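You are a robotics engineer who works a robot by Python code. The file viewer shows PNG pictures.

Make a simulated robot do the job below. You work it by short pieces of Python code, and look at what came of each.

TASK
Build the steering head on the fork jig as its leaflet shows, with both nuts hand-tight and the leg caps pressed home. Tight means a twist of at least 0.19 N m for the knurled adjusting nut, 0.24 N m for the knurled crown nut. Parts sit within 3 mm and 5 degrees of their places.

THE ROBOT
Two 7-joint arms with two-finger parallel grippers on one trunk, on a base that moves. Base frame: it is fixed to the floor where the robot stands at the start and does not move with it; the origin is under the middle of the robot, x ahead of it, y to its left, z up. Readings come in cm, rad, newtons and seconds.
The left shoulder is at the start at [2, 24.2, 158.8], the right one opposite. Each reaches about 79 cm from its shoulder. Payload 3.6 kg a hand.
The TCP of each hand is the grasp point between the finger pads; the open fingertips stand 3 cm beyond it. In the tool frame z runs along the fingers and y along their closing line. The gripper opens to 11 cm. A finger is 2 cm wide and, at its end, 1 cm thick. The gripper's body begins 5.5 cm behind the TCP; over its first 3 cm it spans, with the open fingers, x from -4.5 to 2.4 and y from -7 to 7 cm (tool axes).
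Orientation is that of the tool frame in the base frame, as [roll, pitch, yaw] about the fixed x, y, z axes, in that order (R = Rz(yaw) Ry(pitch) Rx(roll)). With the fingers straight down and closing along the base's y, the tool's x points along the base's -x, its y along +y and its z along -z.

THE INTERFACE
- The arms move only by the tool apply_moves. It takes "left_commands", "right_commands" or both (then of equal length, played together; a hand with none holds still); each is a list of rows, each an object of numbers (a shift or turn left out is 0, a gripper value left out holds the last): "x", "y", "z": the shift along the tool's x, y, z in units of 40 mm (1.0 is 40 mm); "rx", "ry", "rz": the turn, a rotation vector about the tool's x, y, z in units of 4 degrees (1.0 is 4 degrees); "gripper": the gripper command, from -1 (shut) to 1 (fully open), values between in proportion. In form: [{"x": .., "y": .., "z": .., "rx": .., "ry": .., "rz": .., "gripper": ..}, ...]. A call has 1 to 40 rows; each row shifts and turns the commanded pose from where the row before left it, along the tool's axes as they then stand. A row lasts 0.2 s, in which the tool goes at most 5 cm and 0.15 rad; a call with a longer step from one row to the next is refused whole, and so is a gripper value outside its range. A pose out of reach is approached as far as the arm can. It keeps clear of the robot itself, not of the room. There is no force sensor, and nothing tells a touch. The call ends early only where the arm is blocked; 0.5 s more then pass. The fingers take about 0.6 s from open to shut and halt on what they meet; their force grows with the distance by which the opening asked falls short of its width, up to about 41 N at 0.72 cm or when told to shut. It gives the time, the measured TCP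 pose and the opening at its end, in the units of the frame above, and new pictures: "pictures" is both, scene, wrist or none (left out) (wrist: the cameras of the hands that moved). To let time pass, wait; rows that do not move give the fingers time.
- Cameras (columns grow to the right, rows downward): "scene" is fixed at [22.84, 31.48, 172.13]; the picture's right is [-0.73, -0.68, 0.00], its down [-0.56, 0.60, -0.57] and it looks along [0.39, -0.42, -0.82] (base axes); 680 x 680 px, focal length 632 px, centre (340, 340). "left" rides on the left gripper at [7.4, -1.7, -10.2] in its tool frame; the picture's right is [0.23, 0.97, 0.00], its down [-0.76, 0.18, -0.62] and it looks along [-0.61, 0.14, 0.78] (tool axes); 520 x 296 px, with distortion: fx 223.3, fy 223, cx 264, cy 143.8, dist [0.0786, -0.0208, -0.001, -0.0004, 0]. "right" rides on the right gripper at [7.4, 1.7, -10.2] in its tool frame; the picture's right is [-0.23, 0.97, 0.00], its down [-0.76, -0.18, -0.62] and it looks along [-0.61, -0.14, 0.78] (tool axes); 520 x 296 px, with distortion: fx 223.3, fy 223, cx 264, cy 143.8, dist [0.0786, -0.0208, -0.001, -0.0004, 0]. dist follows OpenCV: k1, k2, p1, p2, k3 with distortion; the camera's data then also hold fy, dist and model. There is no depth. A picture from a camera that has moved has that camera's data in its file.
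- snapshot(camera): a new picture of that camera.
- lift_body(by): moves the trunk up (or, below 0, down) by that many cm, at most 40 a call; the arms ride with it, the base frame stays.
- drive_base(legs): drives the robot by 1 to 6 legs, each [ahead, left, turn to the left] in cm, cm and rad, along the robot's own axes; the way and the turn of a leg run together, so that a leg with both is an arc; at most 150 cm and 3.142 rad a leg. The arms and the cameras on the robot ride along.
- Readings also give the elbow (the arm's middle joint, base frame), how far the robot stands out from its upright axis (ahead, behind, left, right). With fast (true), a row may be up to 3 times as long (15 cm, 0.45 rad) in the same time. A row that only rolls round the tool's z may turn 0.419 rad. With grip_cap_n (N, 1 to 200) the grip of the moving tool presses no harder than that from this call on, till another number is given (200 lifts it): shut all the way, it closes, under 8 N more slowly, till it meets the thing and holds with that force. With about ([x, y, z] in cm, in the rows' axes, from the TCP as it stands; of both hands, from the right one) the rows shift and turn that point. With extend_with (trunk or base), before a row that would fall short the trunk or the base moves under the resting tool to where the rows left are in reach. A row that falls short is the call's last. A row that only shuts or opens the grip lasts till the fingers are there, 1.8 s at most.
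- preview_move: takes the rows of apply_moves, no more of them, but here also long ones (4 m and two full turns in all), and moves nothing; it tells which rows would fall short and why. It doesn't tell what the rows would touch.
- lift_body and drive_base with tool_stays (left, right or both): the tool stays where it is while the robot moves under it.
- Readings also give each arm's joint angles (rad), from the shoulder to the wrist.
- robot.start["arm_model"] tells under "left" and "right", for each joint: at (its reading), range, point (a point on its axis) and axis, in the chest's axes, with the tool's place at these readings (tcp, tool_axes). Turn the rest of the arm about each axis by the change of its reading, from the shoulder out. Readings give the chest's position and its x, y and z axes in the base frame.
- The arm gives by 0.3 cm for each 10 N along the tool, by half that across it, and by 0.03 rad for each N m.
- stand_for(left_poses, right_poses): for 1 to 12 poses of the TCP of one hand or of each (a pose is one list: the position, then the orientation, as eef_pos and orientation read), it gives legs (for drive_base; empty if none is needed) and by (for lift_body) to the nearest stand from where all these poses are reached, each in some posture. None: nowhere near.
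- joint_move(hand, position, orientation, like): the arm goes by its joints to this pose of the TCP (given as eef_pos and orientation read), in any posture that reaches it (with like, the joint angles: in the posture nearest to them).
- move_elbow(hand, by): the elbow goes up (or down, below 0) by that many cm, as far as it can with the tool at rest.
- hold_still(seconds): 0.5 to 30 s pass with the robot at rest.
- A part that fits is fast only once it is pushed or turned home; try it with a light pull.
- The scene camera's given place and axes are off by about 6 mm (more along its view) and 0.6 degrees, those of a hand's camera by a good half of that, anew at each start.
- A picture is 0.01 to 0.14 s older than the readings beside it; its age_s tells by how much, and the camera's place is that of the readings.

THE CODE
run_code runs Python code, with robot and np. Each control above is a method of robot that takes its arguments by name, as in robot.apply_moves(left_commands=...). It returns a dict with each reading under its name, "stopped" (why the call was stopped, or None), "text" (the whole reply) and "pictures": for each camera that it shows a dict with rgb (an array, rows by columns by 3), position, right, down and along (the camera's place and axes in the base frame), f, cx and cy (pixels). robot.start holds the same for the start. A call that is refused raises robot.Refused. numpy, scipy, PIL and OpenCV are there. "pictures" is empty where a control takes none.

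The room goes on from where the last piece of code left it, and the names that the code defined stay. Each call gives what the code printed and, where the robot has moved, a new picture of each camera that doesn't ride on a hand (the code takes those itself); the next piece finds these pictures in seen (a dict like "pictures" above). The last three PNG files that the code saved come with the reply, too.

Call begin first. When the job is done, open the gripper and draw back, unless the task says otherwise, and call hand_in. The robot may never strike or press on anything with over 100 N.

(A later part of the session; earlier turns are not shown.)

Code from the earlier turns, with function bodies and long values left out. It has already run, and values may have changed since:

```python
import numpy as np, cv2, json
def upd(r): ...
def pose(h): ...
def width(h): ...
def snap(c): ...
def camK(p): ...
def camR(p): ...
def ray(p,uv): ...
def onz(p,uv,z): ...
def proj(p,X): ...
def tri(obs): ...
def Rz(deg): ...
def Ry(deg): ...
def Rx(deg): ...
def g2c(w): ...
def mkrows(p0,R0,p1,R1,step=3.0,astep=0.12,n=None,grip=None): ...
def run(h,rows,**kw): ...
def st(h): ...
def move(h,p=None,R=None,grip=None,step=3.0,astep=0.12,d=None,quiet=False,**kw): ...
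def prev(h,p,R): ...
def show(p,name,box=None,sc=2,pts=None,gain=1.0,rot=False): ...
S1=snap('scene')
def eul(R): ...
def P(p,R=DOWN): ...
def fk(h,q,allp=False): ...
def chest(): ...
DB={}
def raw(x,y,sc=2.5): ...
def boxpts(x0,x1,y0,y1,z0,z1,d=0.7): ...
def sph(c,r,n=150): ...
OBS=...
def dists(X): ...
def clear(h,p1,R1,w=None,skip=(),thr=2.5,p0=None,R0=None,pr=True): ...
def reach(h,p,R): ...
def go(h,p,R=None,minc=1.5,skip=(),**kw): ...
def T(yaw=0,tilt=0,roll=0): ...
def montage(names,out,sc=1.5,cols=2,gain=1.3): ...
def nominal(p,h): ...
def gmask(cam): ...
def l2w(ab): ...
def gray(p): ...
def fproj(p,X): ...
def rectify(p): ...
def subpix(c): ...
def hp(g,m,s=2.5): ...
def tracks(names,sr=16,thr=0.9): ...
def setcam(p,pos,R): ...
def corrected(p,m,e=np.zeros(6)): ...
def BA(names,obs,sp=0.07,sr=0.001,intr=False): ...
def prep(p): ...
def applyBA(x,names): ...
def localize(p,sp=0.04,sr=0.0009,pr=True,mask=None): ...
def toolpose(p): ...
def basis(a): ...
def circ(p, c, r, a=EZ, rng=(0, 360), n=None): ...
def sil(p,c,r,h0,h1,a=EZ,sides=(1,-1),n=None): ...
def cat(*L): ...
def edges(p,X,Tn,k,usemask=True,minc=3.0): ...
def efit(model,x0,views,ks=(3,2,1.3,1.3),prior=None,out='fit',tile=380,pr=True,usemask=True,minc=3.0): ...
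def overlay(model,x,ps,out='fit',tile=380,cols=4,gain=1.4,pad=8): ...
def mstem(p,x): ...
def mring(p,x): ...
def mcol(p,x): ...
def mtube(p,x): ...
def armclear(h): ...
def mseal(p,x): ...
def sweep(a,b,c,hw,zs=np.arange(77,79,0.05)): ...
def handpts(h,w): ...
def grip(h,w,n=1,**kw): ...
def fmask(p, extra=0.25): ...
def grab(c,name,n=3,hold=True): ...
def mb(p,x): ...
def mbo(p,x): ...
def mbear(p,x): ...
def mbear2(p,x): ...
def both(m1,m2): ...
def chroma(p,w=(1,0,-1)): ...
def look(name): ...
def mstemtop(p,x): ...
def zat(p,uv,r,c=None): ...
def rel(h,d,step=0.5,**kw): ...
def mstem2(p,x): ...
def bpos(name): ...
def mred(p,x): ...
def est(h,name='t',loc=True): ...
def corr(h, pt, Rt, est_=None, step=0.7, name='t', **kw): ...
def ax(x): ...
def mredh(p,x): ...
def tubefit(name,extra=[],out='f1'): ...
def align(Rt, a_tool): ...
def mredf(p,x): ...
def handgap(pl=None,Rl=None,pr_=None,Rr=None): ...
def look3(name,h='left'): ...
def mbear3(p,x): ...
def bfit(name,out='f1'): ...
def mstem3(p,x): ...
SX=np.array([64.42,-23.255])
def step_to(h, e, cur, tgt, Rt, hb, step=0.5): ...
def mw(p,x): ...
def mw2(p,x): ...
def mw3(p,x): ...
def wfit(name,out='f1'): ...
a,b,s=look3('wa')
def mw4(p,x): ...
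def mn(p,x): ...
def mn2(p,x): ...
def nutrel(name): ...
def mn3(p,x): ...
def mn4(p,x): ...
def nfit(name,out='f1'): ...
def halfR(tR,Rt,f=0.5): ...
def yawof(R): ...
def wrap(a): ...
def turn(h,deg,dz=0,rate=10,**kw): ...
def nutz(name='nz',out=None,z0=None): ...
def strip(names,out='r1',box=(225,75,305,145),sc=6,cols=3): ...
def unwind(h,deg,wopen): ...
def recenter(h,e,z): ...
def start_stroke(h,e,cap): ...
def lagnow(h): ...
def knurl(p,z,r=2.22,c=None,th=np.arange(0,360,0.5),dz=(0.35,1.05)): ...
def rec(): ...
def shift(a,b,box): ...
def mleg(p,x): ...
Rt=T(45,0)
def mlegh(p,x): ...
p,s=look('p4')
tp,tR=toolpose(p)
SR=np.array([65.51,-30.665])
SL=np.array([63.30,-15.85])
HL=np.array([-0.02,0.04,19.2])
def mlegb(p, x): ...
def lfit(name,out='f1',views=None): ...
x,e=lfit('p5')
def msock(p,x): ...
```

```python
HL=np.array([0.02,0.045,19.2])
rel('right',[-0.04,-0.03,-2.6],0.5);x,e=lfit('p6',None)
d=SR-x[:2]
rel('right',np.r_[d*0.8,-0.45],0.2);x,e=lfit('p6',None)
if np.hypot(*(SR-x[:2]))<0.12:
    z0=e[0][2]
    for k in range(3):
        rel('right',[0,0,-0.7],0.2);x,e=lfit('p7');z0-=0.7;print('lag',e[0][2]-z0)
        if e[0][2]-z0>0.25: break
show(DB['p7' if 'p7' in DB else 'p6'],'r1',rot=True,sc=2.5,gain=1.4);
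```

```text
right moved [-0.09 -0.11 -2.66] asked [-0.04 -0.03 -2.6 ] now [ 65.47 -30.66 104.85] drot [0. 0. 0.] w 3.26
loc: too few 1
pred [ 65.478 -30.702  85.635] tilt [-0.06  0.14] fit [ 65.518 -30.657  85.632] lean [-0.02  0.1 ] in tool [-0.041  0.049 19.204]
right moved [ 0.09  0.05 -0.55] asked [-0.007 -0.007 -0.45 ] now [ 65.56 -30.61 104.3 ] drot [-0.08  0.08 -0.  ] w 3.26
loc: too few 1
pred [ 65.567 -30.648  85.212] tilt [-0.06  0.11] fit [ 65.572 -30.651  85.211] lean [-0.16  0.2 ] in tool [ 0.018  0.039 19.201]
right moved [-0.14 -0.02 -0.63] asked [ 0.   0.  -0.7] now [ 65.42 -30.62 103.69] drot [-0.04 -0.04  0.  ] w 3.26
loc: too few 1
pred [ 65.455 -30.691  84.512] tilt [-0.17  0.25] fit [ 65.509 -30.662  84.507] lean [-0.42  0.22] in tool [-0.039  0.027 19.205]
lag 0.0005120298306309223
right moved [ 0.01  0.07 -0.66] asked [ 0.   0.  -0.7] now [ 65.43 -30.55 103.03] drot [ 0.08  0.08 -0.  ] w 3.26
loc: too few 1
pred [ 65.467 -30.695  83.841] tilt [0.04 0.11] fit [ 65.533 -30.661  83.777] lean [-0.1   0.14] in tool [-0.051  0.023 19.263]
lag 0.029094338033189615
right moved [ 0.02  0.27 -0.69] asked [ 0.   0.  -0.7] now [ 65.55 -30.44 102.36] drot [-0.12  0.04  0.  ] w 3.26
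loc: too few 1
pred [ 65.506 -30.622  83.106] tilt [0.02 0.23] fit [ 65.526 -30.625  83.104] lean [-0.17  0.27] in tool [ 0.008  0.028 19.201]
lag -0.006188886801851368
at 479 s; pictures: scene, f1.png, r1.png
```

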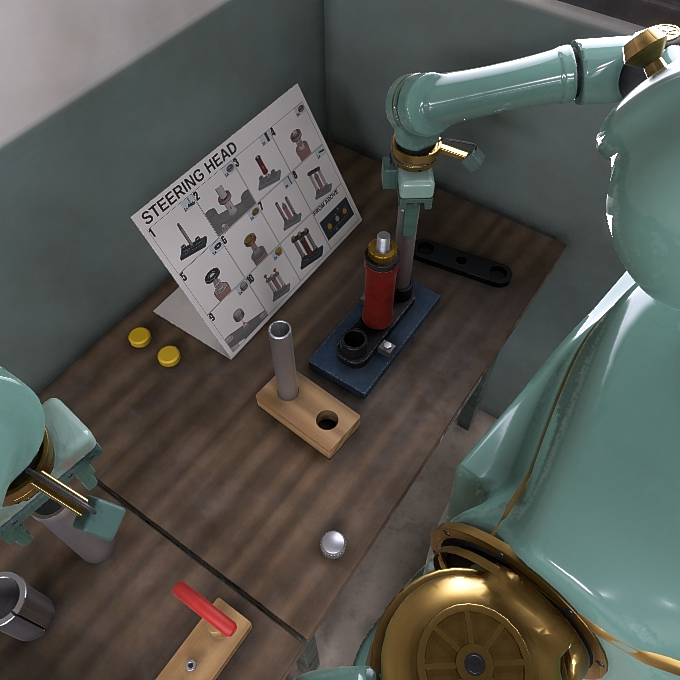

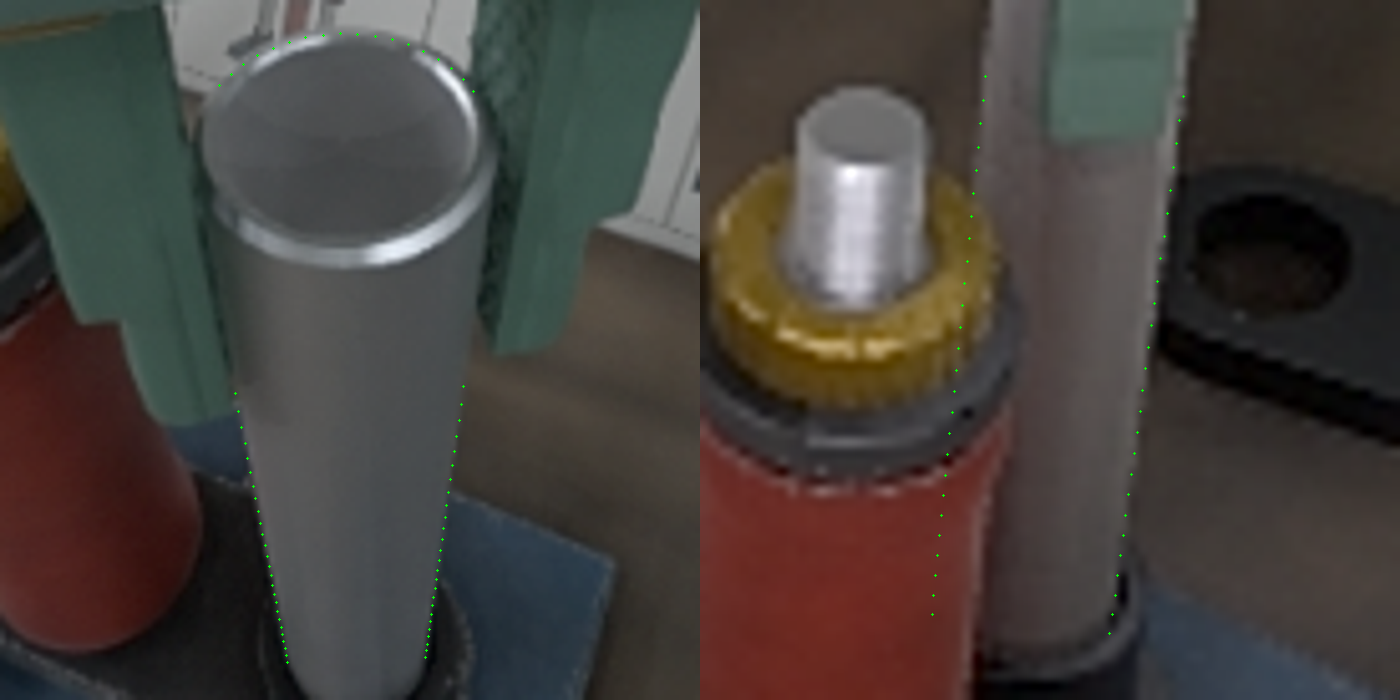

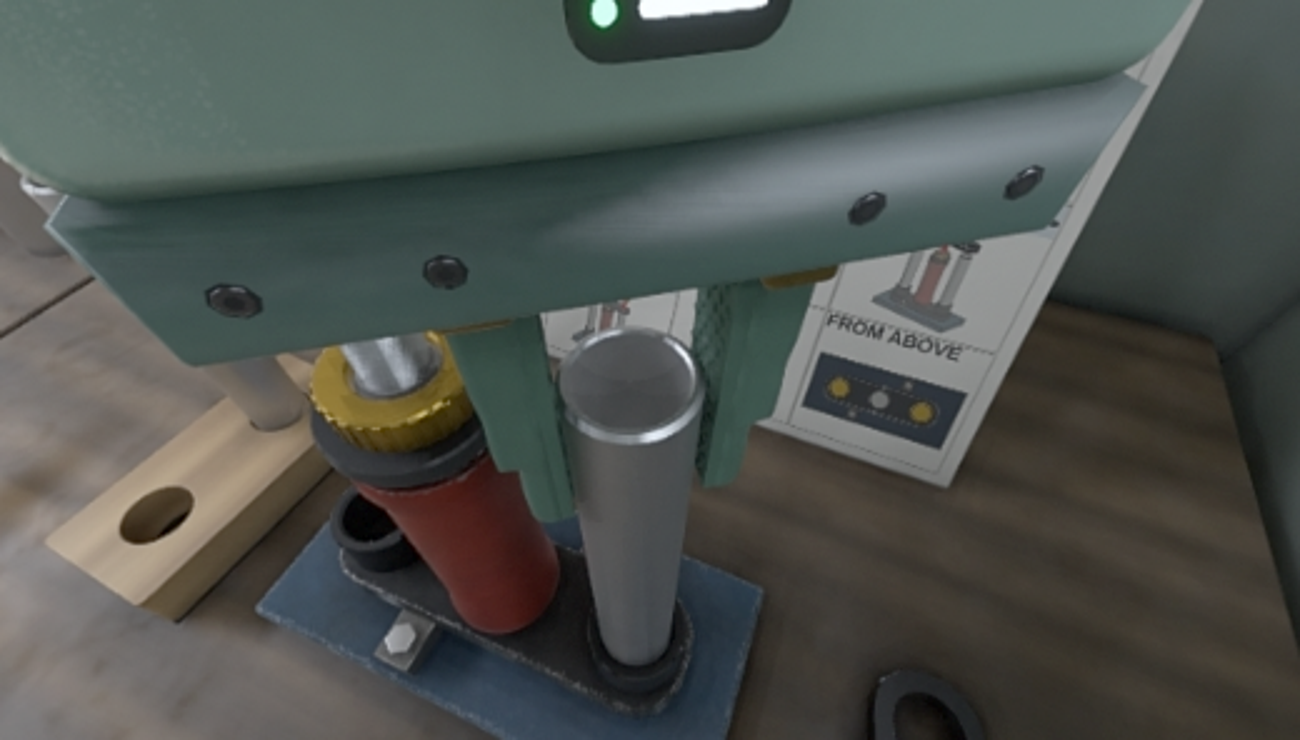

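```python
for k in range(6):
    rel('right',[0,-0.03 if k==0 else 0,-0.45],0.2);x,e=lfit('p7',None);z0-=0.45;print('lag',e[0][2]-z0)
    if e[0][2]-z0>0.3: break
```

```text
right moved [ 0.13 -0.12 -0.4 ] asked [ 0.   -0.03 -0.45] now [ 65.68 -30.57 101.95] drot [ 0.12 -0.04 -0.  ] w 3.26
loc: too few 1
pred [ 65.548 -30.619  82.737] tilt [0.02 0.12] fit [ 65.558 -30.638  82.736] lean [-0.15  0.22] in tool [ 0.027  0.025 19.201]
lag 0.07525022723288544
right moved [-0.18 -0.26 -0.37] asked [ 0.    0.   -0.45] now [ 65.48 -30.82 101.58] drot [0. 0. 0.] w 3.26
loc: too few 1
pred [ 65.427 -30.811  82.382] tilt [0.03 0.18] fit [ 65.502 -30.747  82.375] lean [-0.08  0.03] in tool [-0.078  0.037 19.207]
lag 0.17032672161890616
right moved [-0.05  0.1  -0.22] asked [ 0.    0.   -0.45] now [ 65.44 -30.73 101.36] drot [0. 0. 0.] w 3.26
loc: too few 1
pred [ 65.419 -30.741  82.125] tilt [0.02 0.08] fit [ 65.508 -30.686  82.119] lean [-0.13  0.01] in tool [-0.082  0.022 19.206]
lag 0.3634545358085859
at 483 s; pictures: scene
```

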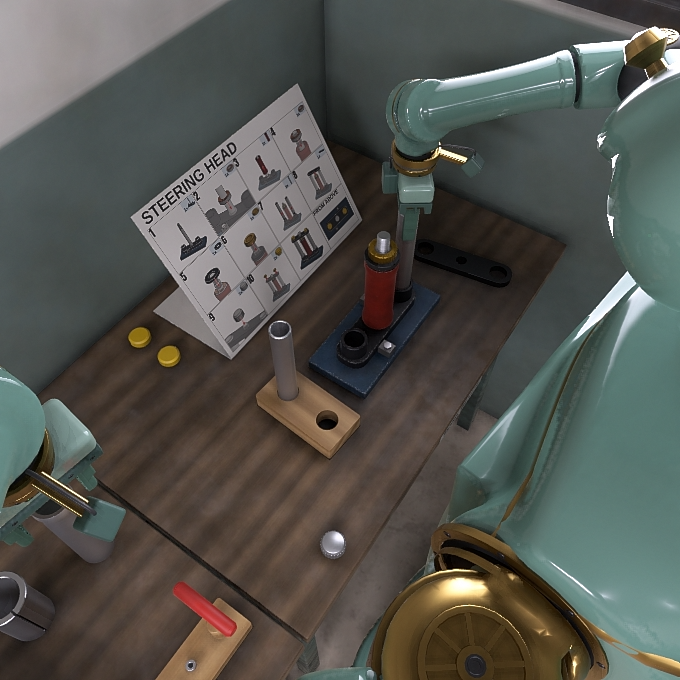

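```python
rel('right',[0,0,-0.3],0.15);x,e=lfit('p7',None);z0-=0.3;print('lag',e[0][2]-z0)
lag=e[0][2]-z0
if lag>0.5:
    rel('right',[0,0,lag-0.15],0.2);grip('right',4.3);rel('right',[0,0,6.5],1.0)
    p,s=look('p8')
    lR=efit(mleg,np.r_[SR,102.3,0,0],[p,s],out='f1',tile=700)
```

```text
right moved [-0.04  0.05  0.  ] asked [ 0.   0.  -0.3] now [ 65.41 -30.69 101.36] drot [-0.12 -0.2  -0.06] w 3.26
loc: too few 1
pred [ 65.429 -30.685  82.179] tilt [-0.11  0.14] fit [ 65.486 -30.653  82.175] lean [-0.16  0.14] in tool [-0.043  0.028 19.204]
lag 0.7177388197728476
right moved [ 0.06 -0.06 -0.01] asked [0.    0.    0.568] now [ 65.48 -30.76 101.35] drot [0.12 0.12 0.06] w 3.26
grip 4.27
right moved [0.06 0.09 6.49] asked [0.  0.  6.5] now [ 65.57 -30.63 107.82] drot [0. 0. 0.] w 4.27
loc 10 rms 0.07 [-0.019 -0.026 -0.028] [-0.02   0.046 -0.044]
fit [ 65.495 -30.66  102.463   0.      0.001] sd [0.013 0.01  0.024 0.002 0.001] res [(61, 0.1), (56, 0.23)]
at 488 s; pictures: scene, f1.png
```

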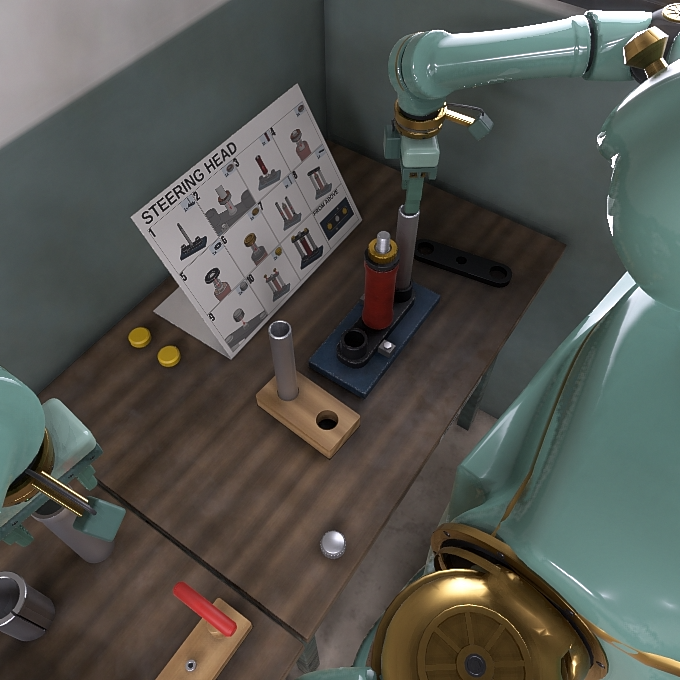

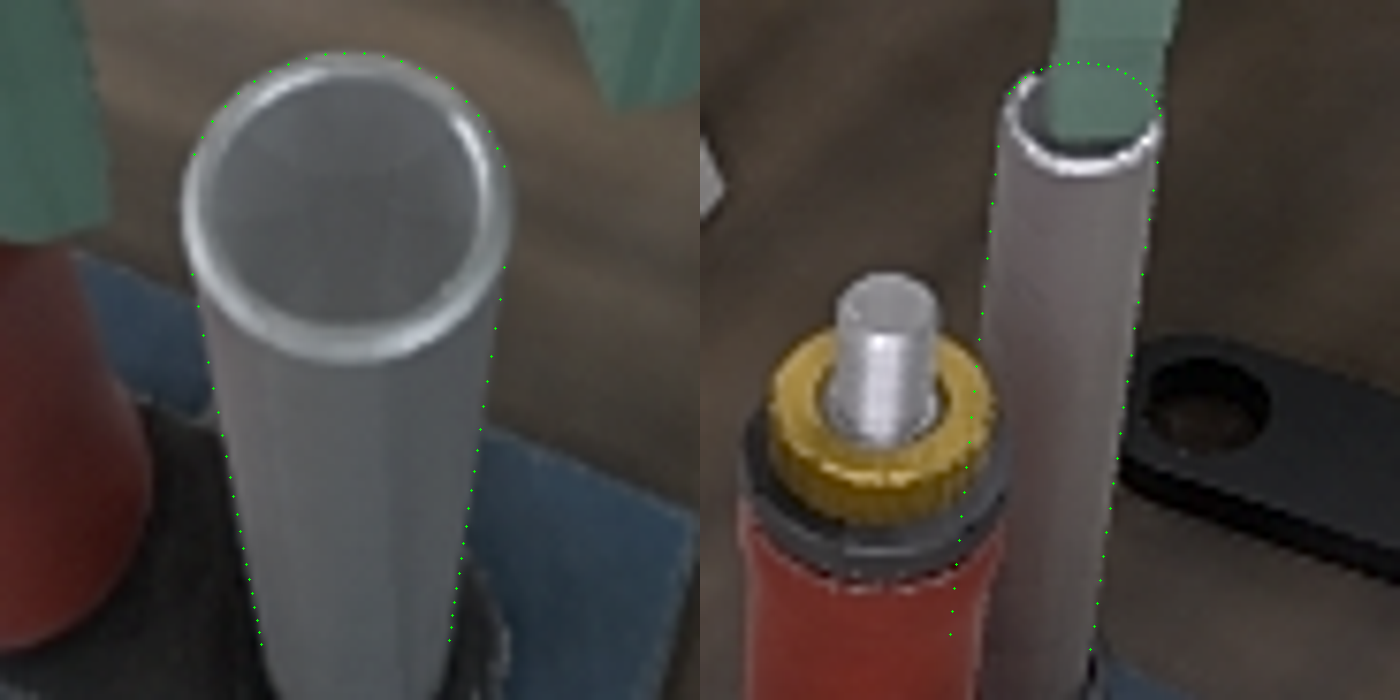

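```python
OBS['legR']=('c',*SR,1.66,102.5)
rel('right',[0,0,2],1);grip('right',6)
go('right',[65.75,-2.4,109],Rt)
e=corr('right',[65.75,-2.4,104.5],Rt,name='q1',step=1.5)
l1=efit(mleg,[65.75,-2.4,98.7,0,0],['S1','q1','p1','p0','s1','l5','l7','b3'],out='f1')
c=l1[:2]
e=corr('right',np.r_[c,98.5],halfR(e[1],Rt),e,step=1)
e=corr('right',np.r_[c+0.3*(e[0][:2]-c),97.7],halfR(e[1],Rt),e,step=0.3)
```

```text
right moved [-0.11  0.02  2.04] asked [0 0 2] now [ 65.48 -30.61 109.84] drot [0. 0. 0.] w 4.27
grip 5.99
right at [ 65.59  -2.23 108.99] err [-0.16  0.17 -0.01] rot err [ 0.02 -0.06  0.07] w 5.99
right est [ 65.745  -2.565 104.533] err [-0.005 -0.165  0.033] rot [-0.11  0.2   0.08] w 5.99
fit [65.803 -2.397 98.714  0.004  0.001] sd [0.007 0.007 0.01  0.001 0.001] res [(62, 0.22), (62, 0.26), (49, 0.24), (34, 0.15), (62, 0.31), (59, 0.46), (43, 0.22), (51, 0.26)]
right est [65.761 -2.364 98.483] err [-0.043  0.033 -0.017] rot [ 0.12 -0.11 -0.35] w 5.99
right est [65.904 -2.344 97.728] err [0.114 0.042 0.028] rot [ 0.02  0.04 -0.2 ] w 5.99
at 497 s; pictures: scene, f1.png
```

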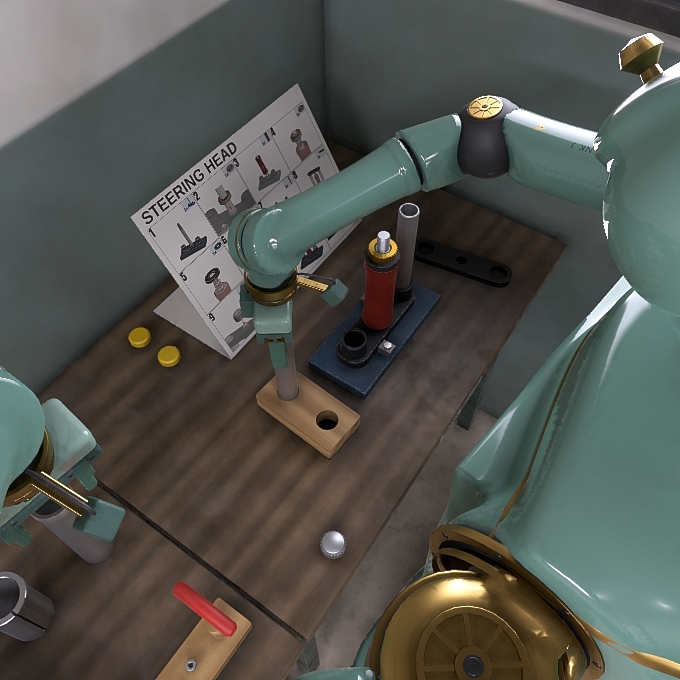

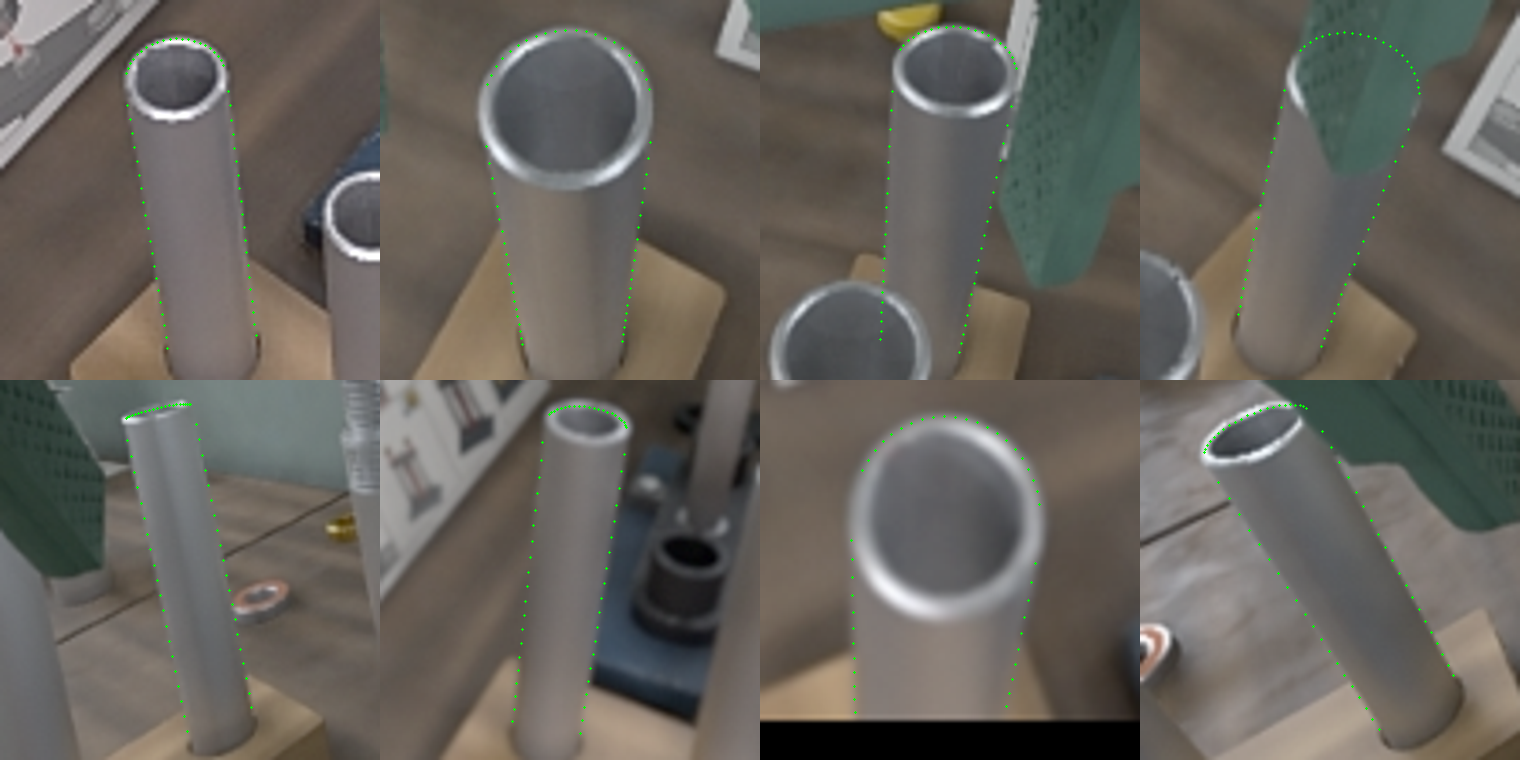

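```python
grip('right',4.2);grip('right',0,grip_cap_n=36)
rel('right',[-0.05,0,1.5],0.3);s=grab('scene','q2s');print('block',shift(S1,s,(252,385,275,410)),shift(S1,s,(322,440,345,460)))
rel('right',[0,0,2.0],0.4);rel('right',[0,0,6.3],1.3)
s=grab('scene','q2s');print('block',shift(S1,s,(252,385,272,410)),shift(S1,s,(322,440,345,460)))
del OBS['leg1']
HL=np.array([0.1,0.045,19.25])
x,e=lfit('q3',None);HL=e[1].T@(x[:3]-e[0])
go('right',np.r_[SL+[0,0.3],107.5],Rt,step=1.5,minc=1.0)
x,e=lfit('q4')
```

```text
grip 4.4
grip 3.28
right moved [-0.04 -0.01  1.48] asked [-0.05  0.    1.5 ] now [65.82 -2.42 99.23] drot [0. 0. 0.] w 3.28
block (array([-0.  , -0.01]), 0.99) (array([-0.02, -0.01]), 0.99)
right moved [-0.06 -0.05  2.05] asked [0. 0. 2.] now [ 65.76  -2.52 101.26] drot [0. 0. 0.] w 3.28
right moved [0.06 0.15 6.2 ] asked [0.  0.  6.3] now [ 65.82  -2.37 107.46] drot [-0.    0.08  0.06] w 3.28
block (array([ 0.02, -0.01]), 0.98) (array([-0.03, -0.01]), 0.99)
loc 36 rms 0.05 [-0.024  0.04   0.088] [-0.074  0.004 -0.022]
pred [65.72  -2.36  88.224] tilt [ 0.12 -0.01] fit [65.73  -2.359 88.234] lean [0.2  0.07] in tool [ 0.092  0.039 19.241]
right at [ 63.38 -15.56 107.54] err [ 0.08 -0.01  0.04] rot err [0.11 0.11 0.01] w 3.28
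loc 39 rms 0.05 [-0.016 -0.027 -0.03 ] [-0.043  0.041 -0.035]
pred [ 63.205 -15.586  88.292] tilt [ 0.1  -0.01] fit [ 63.186 -15.598  88.298] lean [0.16 0.11] in tool [ 0.114  0.044 19.236]
at 508 s; pictures: scene, f1.png
```

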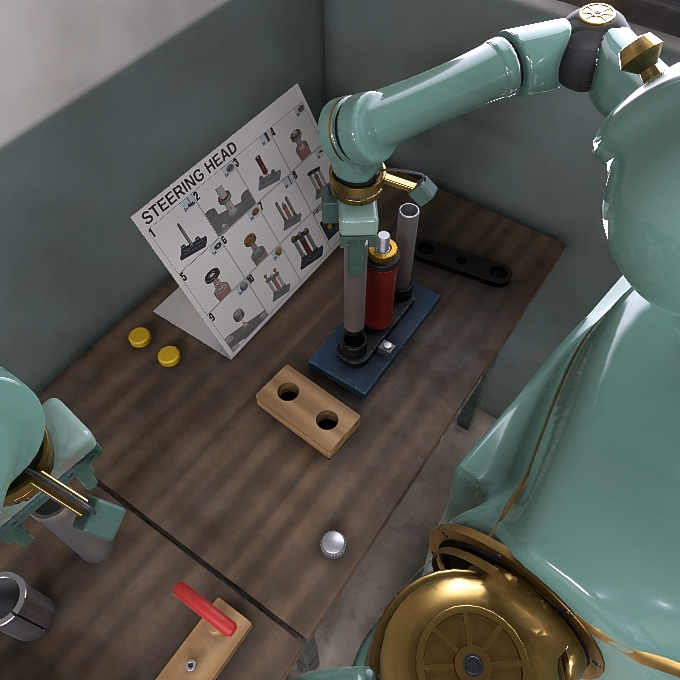

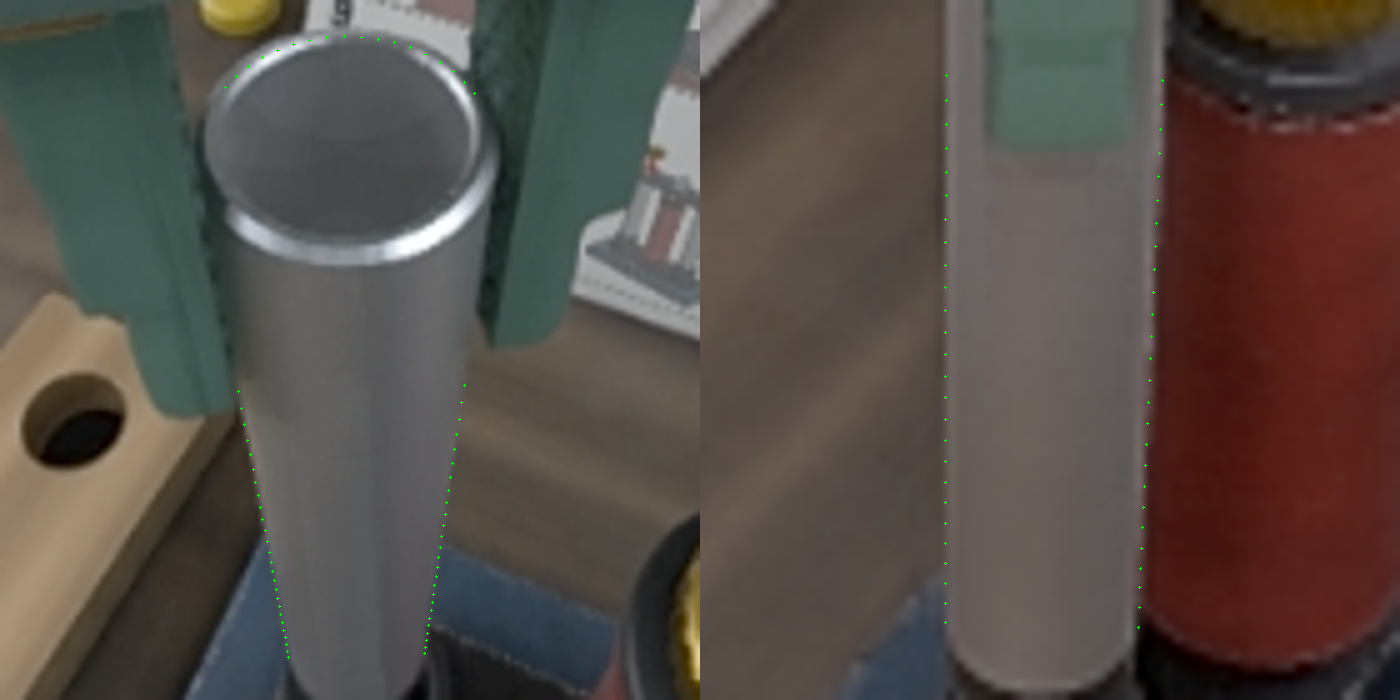

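```python
rel('right',np.r_[SL-x[:2],-2.4],0.5);x,e=lfit('q5',None)
for k in range(2):
    d=SL-x[:2];rel('right',np.r_[d*0.8,-0.35],0.2);x,e=lfit('q5',None)
if np.hypot(*(SL-x[:2]))<0.12:
    z0=e[0][2]
    for k in range(8):
        dz=0.7 if x[2]>83 else 0.35
        rel('right',np.r_[np.clip((SL-x[:2])*0.4,-.04,.04),-dz],0.2);x,e=lfit('q6',None);z0-=dz;lag=e[0][2]-z0;print('lag',lag)
        if lag>0.5: break
```

```text
right moved [ 0.12 -0.29 -2.36] asked [ 0.114 -0.252 -2.4  ] now [ 63.51 -15.81 105.18] drot [0. 0. 0.] w 3.28
loc 35 rms 0.05 [0.    0.026 0.083] [-0.046 -0.05  -0.01 ]
pred [ 63.313 -15.882  85.942] tilt [ 0.06 -0.03] fit [ 63.31  -15.881  85.944] lean [0.09 0.05] in tool [ 0.094  0.042 19.239]
right moved [-0.23  0.01 -0.31] asked [-0.008  0.025 -0.35 ] now [ 63.26 -15.79 104.89] drot [0. 0. 0.] w 3.28
loc 36 rms 0.06 [ 0.02   0.004 -0.05 ] [-0.054  0.028  0.002]
pred [ 63.342 -15.856  85.61 ] tilt [ 0.1  -0.04] fit [ 63.348 -15.831  85.612] lean [ 0.26 -0.02] in tool [ 0.07   0.052 19.239]
right moved [ 0.02  0.01 -0.45] asked [-0.039 -0.015 -0.35 ] now [ 63.48 -15.81 104.52] drot [0. 0. 0.] w 3.28
loc 35 rms 0.06 [ 0.034 -0.004 -0.023] [-0.097 -0.001 -0.001]
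pred [ 63.31  -15.842  85.25 ] tilt [ 0.12 -0.06] fit [ 63.321 -15.797  85.253] lean [ 0.37 -0.13] in tool [ 0.053  0.064 19.238]
right moved [-0.02 -0.08 -0.74] asked [-0.008 -0.021 -0.7  ] now [ 63.45 -15.88 103.79] drot [-0.08 -0.    0.11] w 3.28
loc 33 rms 0.06 [-0.015  0.039  0.055] [-0.    -0.029 -0.024]
pred [ 63.273 -15.863  84.588] tilt [ 0.12 -0.07] fit [ 63.314 -15.826  84.589] lean [ 0.07 -0.11] in tool [ 0.037  0.036 19.24 ]
lag 0.03769794085042122
right moved [-0.11  0.05 -0.75] asked [-0.006 -0.01  -0.7  ] now [ 63.35 -15.82 103.06] drot [-0.21 -0.05 -0.11] w 3.28
loc 29 rms 0.05 [0.044 0.015 0.002] [ 0.008 -0.039  0.011]
pred [ 63.342 -15.885  83.855] tilt [0.01 0.16] fit [ 63.366 -15.857  83.852] lean [0.   0.18] in tool [ 0.056  0.041 19.244]
lag 0.004698756218715516
right moved [-0.15  0.   -0.63] asked [-0.026  0.003 -0.7  ] now [ 63.19 -15.82 102.44] drot [ 0.04 -0.28 -0.11] w 3.28
loc 24 rms 0.06 [ 0.072 -0.009  0.011] [-0.078 -0.054  0.033]
pred [ 63.263 -15.906  83.237] tilt [-0.28  0.19] fit [ 63.266 -15.9    83.236] lean [-0.26  0.25] in tool [ 0.085  0.041 19.242]
lag 0.0869752638349297
right moved [ 0.1   0.09 -0.81] asked [ 0.013  0.02  -0.7  ] now [ 63.29 -15.73 101.63] drot [-0.08 -0.    0.23] w 3.28
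loc 22 rms 0.10 [ 0.018  0.005 -0.017] [-0.008 -0.002  0.029]
pred [ 63.287 -15.859  82.411] tilt [-0.22  0.25] fit [ 63.337 -15.822  82.41 ] lean [-0.33  0.22] in tool [ 0.031  0.03  19.242]
lag -0.03898704261217745
right moved [-0.06  0.12 -0.36] asked [-0.015 -0.011 -0.35 ] now [ 63.25 -15.6  101.29] drot [0. 0. 0.] w 3.28
loc 20 rms 0.16 [ 0.003 -0.011  0.021] [-0.012 -0.032 -0.031]
pred [ 63.3   -15.86   82.117] tilt [-0.25  0.24] fit [ 63.319 -15.833  82.115] lean [-0.17  0.24] in tool [ 0.06   0.045 19.243]
lag 0.016901434786930736
right moved [ 0.02 -0.01 -0.02] asked [-0.008 -0.007 -0.35 ] now [ 63.25 -15.62 101.26] drot [0.16 0.   0.  ] w 3.28
loc 20 rms 0.17 [0.028 0.005 0.015] [-0.032 -0.039  0.009]
pred [ 63.341 -15.825  82.089] tilt [-0.24  0.17] fit [ 63.33  -15.823  82.089] lean [-0.08  0.23] in tool [ 0.098  0.048 19.241]
lag 0.3389945707450863
right moved [ 0.   -0.01  0.  ] asked [-0.012 -0.011 -0.35 ] now [ 63.25 -15.63 101.26] drot [0. 0. 0.] w 3.28
loc 20 rms 0.16 [0.027 0.005 0.013] [-0.022 -0.038  0.006]
pred [ 63.341 -15.824  82.089] tilt [-0.24  0.14] fit [ 63.328 -15.826  82.089] lean [-0.11  0.23] in tool [ 0.103  0.046 19.24 ]
lag 0.6882969270218666
at 522 s; pictures: scene
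```

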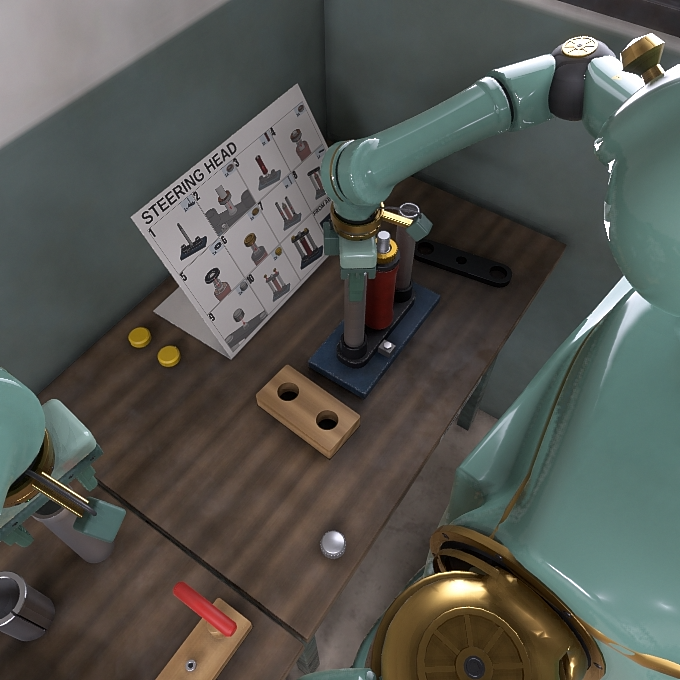

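```python
rel('right',[0,0,lag-0.15],0.2);grip('right',4.3);rel('right',[0,0,6.5],1.0)
p,s=look('q8')
lL=efit(mleg,np.r_[SL,102.4,0,0],[p,s],out=None)
OBS['legL']=('c',*SL,1.66,102.5)
rel('right',[0,0,2.5],1);grip('right',8)
go('right',[63,-23,110],T(8.5,0));p=grab('right','q9');localize(p)
go('right',[62,-44,110],T(16,0))
go('right',[62,-46.3,100],T(16.7,0));p=grab('right','y1');localize(p)
go('right',[60,-47,90],T(16.7,-3));p=grab('right','y2');localize(p);st('right');armclear('right')
montage(['q9','y1','y2'],'m',sc=1.5)
```

```text
right moved [ 0.13 -0.27  0.12] asked [0.    0.    0.538] now [ 63.38 -15.9  101.38] drot [ 0.08 -0.08 -0.  ] w 3.28
grip 4.27
right moved [0.05 0.04 6.35] asked [0.  0.  6.5] now [ 63.28 -15.75 107.66] drot [-0.04 -0.04 -0.  ] w 4.27
loc 41 rms 0.05 [-0.051  0.01   0.028] [-0.057  0.026 -0.004]
fit [ 63.328 -15.803 102.428  -0.001   0.001] sd [0.016 0.012 0.031 0.002 0.001] res [(60, 0.1), (56, 0.23)]
right moved [ 0.06 -0.08  2.46] asked [0.  0.  2.5] now [ 63.36 -15.83 110.12] drot [0. 0. 0.] w 4.27
grip 7.96
right at [ 62.98 -23.09 110.28] err [-0.02 -0.09  0.28] rot err [-0.14  0.33 -0.16] w 7.96
loc 26 rms 0.09 [ 0.046 -0.    -0.001] [ 0.022 -0.043 -0.011]
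right at [ 62.05 -43.92 109.84] err [ 0.05  0.08 -0.16] rot err [ 0.36 -0.08  0.13] w 7.96
right at [ 62.11 -46.33 100.12] err [ 0.11 -0.03  0.12] rot err [-0.13 -0.1   0.01] w 7.96
loc: too few 0
right at [ 59.74 -47.07  89.82] err [-0.26 -0.07 -0.18] rot err [-0.16  0.23 -0.22] w 7.96
loc: too few 0
right p [ 59.77 -46.87  89.85] z [-0.053 -0.018 -0.998] y [-0.283  0.959 -0.003] w 7.96 q [1.346, 1.122, -1.89, 1.454, 1.84, -1.22, 0.429] el [37.52, -52.59, 125.22] chest [19.74, -1.89, 130.53] t 534.6
arm right {}
at 535 s; pictures: scene, m.png
```

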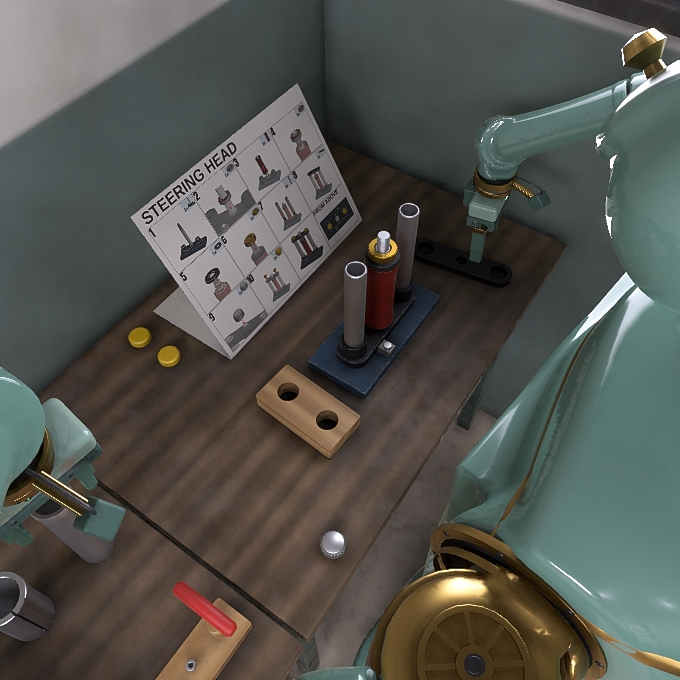

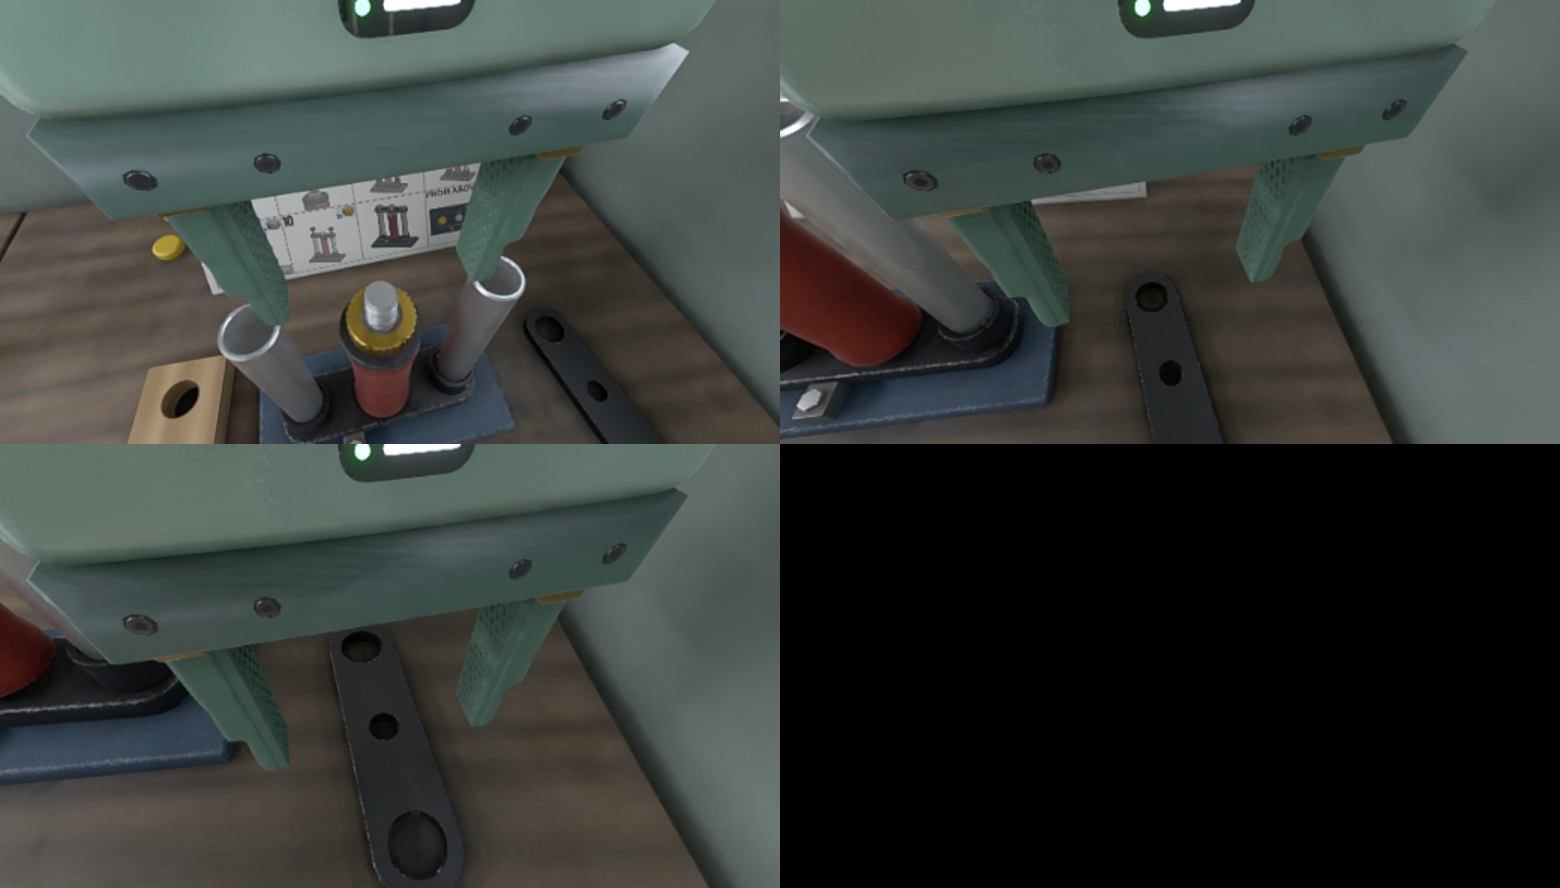

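```python
A_,_=tri([(S1,(425,247)),(DB['y2'],raw(361,646-444,1.5)),(DB['w1'],raw(986,279))]);B_,_2=tri([(S1,(498.5,273)),(DB['y2'],raw(417,845-444,1.5)),(DB['w1'],raw(1158,652))]);print(A_,B_,np.linalg.norm(A_-B_))
def myoke(p,x):
    c=np.array(x[:3]);u=np.array([np.cos(x[3]),np.sin(x[3]),0])
    return cat(circ(p,c,x[4]),circ(p,c+u*x[6],x[5]),circ(p,c-u*x[7],x[8]))
c=(A_+B_)/2
xy=efit(myoke,np.r_[c,np.arctan2(*(A_-B_)[1::-1]),1.08,1.75,7.5,7.5,1.75],['S1','y1','y2','w1','k0','j3','k1','k3'],out='f1',minc=2,ks=(2,1.5,1.3,1.3));print(np.degrees(xy[3]))
```

```text
[ 70.316 -44.779  79.551] [ 55.939 -49.323  79.445] 15.077787438470766
fit [ 63.254 -47.058  79.393   0.307   1.033   1.676   7.5     7.499   1.708] sd [0.005 0.004 0.008 0.    0.003 0.004 0.007 0.006 0.003] res [(153, 0.32), (102, 0.32), (153, 0.15), (128, 0.39), (141, 0.25), (153, 0.22), (98, 0.79), (153, 0.18)]
17.61357330470912
at 535 s; pictures: f1.png
```

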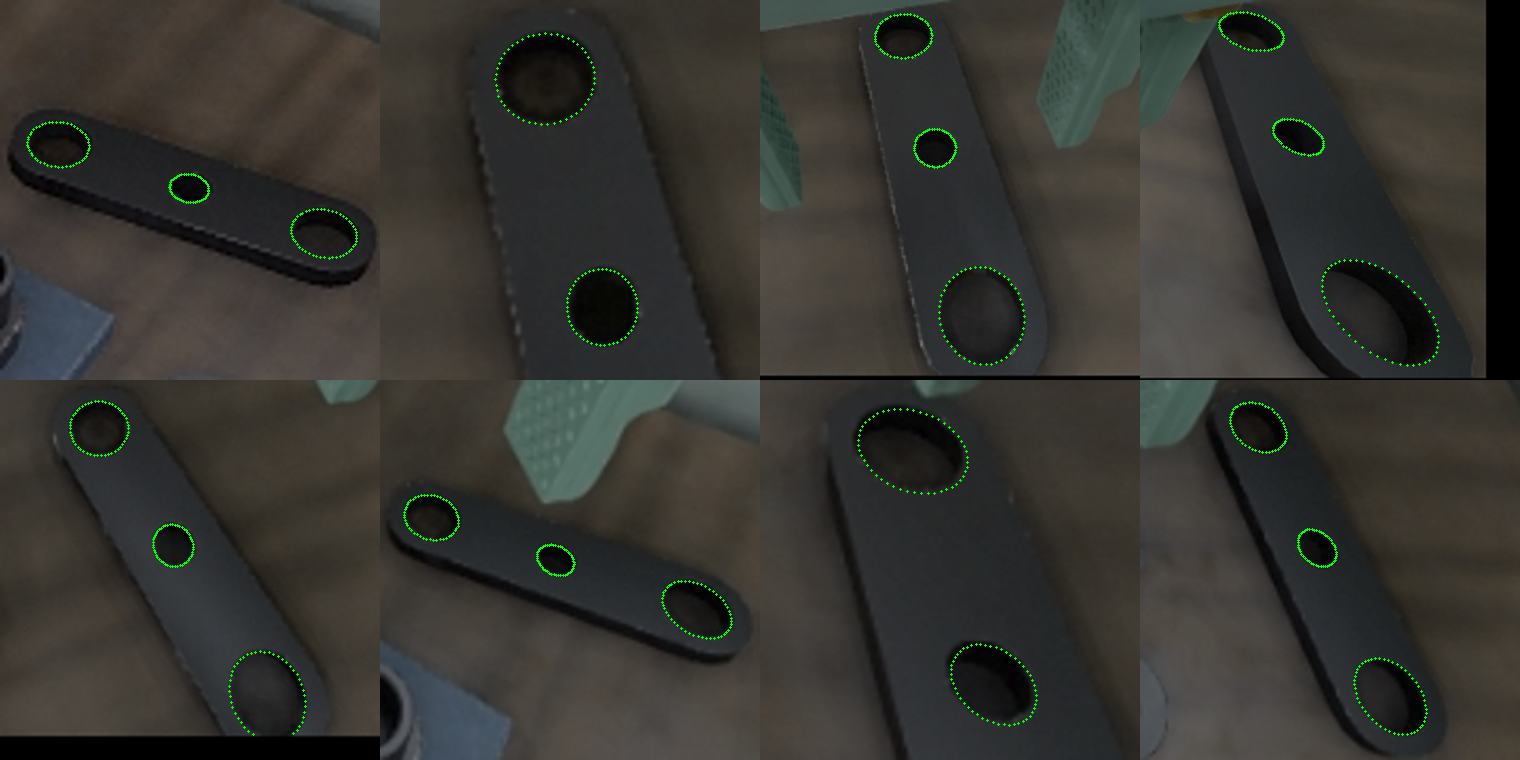

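```python
Ry_=T(17.6,0);YC=np.array([63.25,-47.06])
grip('right',7.2)
go('right',np.r_[YC,85],Ry_,step=1.5)
e=corr('right',np.r_[YC,82.8],Ry_,name='y3')
def myoke2(p,x): return myoke(p,np.r_[x[:4],1.035,1.69,7.5,7.5,1.69])
xy2=efit(myoke2,[*YC,79.42,xy[3]],['y3'],out='f1',minc=2,prior=[1,1,.02,.005],tile=700);print(e[1].T@(xy2[:3]-e[0]))
e=corr('right',np.r_[xy2[:2],81.3],halfR(e[1],Ry_),e,step=0.4,name='y4')
xy2=efit(myoke2,[*YC,79.42,xy[3]],['y4'],out='f1',minc=2,prior=[1,1,.02,.005],tile=700);print(e[1].T@(xy2[:3]-e[0]))
```

```text
grip 7.18
right at [ 63.26 -46.97  85.14] err [0.01 0.09 0.14] rot err [0.16 0.17 0.48] w 7.18
right est [ 63.366 -47.262  82.822] err [ 0.116 -0.202  0.022] rot [ 0.2   0.07 -0.07] w 7.18
fit [ 63.343 -47.004  79.374   0.309] sd [0.007 0.005 0.014 0.001] res [(80, 0.12)]
[-0.057  0.24   3.449]
right est [ 63.25  -46.927  81.319] err [-0.093  0.077  0.019] rot [-0.19 -0.29 -0.14] w 7.18
fit [ 63.268 -47.02   79.335   0.306] sd [0.007 0.006 0.015 0.002] res [(63, 0.11)]
[ 0.018 -0.088  1.984]
at 540 s; pictures: scene, f1.png
```

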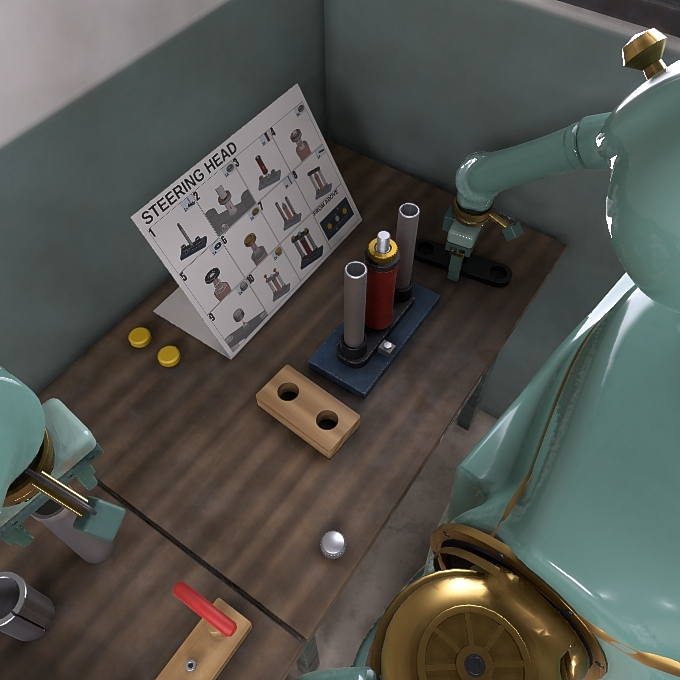

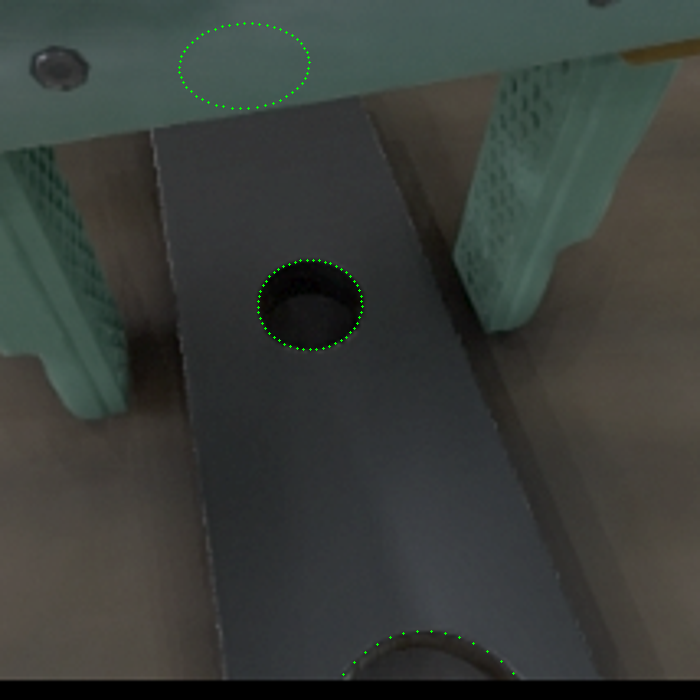

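```python
grip('right',5.6);grip('right',0,grip_cap_n=40)
grab('right','y5')
rel('right',[0,0,2],0.5);p=grab('right','y6')
for n in('y5','y6'):
    p=DB[n];tp,tR=toolpose(p);x_=efit(myoke2,[*(tp[:2]),tp[2]-1.95,xy[3]],[p],out=None,minc=2,prior=[1,1,1,.005],pr=False);print(tR.T@(x_[:3]-tp),np.degrees(x_[3])-yawof(tR))
go('right',[62,-46,110],Ry_,step=2.5)
RY=T(98.5,0)
go('right',[62,-38,110],RY,step=2,astep=0.1)
go('right',np.r_[SX,109],RY,step=1.5);st('right')
for PL,RLV in [(np.array([53,-12.5,107]),T(-45,45)),(np.array([51,-16,107]),T(-30,45)),(np.array([57,-7,108]),T(-65,40))]:
    print([handgap(PL,RLV,np.r_[SX,z],RY) for z in(109,106,103.8)],clear('left',PL,RLV,p0=PL,R0=RLV),reach('left',PL,RLV))
```

```text
grip 5.55
grip 5.14
right moved [-0.12  0.19  2.  ] asked [0 0 2] now [ 63.28 -46.84  83.27] drot [ 0.11  0.03 -0.  ] w 5.19
[0.059 0.053 1.955] 0.1051490495657248
[0.095 0.068 1.9  ] 0.6587037656024535
NEAR {('fing', 'table'): 2.14}
right at [ 61.98 -46.12 109.78] err [-0.02 -0.12 -0.22] rot err [-0.21 -0.01 -0.15] w 5.19
right at [ 62.05 -37.94 110.12] err [0.05 0.06 0.12] rot err [0.31 0.25 0.2 ] w 5.19
right at [ 64.14 -23.2  109.22] err [-0.28   0.055  0.22 ] rot err [ 0.09 -0.2   0.08] w 5.19
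right p [ 64.14 -23.2  109.22] z [ 0.003  0.002 -1.   ] y [-0.989 -0.149 -0.004] w 5.19 q [1.698, 0.789, -1.707, 1.792, 2.138, -1.768, -0.162] el [46.46, -46.33, 131.22] chest [19.94, -1.9, 130.15] t 552.5
[8.62, 7.78, 6.3] 6.079858003607154 True
[7.69, 7.54, 6.1] 7.146472141961564 True
[11.65, 10.4, 9.5] 7.451370163770012 True
at 552 s; pictures: scene
```

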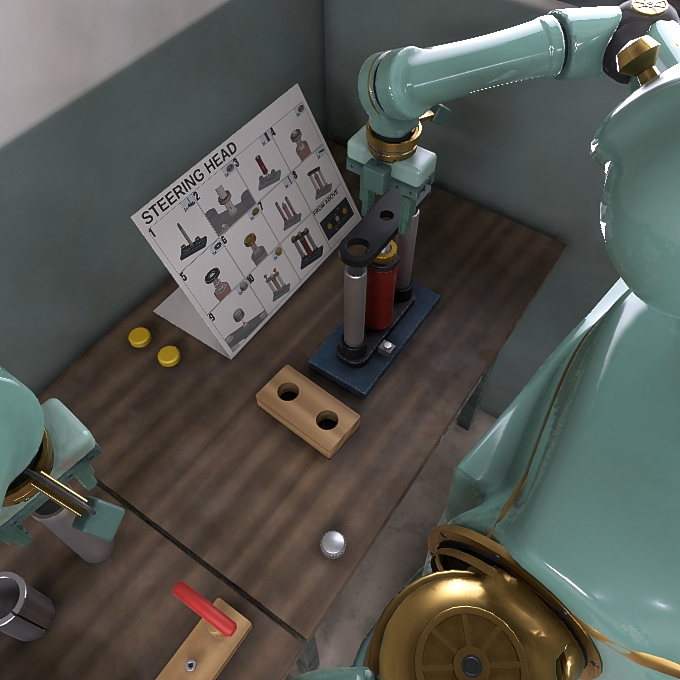

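```python
grip('left',11)
PL=np.array([50.5,-17,106]);RLV=T(-22,47)
print([handgap(PL,RLV,np.r_[SX,z],RY) for z in(109,106,103.8)])
go('left',[50,5,114],T(-22,35));go('left',PL,RLV);st('left')
e=corr('right',np.r_[SX,107.3],RY)
a,b,s=look3('z0')
show(a,'r1',rot=True,sc=2.5,gain=1.4);show(b,'r2',rot=True,sc=2.5,gain=1.6);
```

```text
grip 11.01
[8.03, 7.9, 7.7]
left hand would fall short: row 4, 5, 6, 7 (row 4: joint 4 at its end (1 is at the shoulder); short by 1.6 cm and 0.035 rad; the last pose is in reach with the trunk moved by 10.0 cm; with extend_with the robot looks for a place from which the rows are in reach)
Traceback (most recent call last):
  File "code99", line 5, in <module>
    go('left',[50,5,114],T(-22,35));go('left',PL,RLV);st('left')
    ~~^^^^^^^^^^^^^^^^^^^^^^^^^^^^^
  File "code14", line 52, in go
    if not reach(h,p,R): raise Exception('reach')
                         ^^^^^^^^^^^^^^^^^^^^^^^^
Exception: reach
at 554 s; pictures: scene
```

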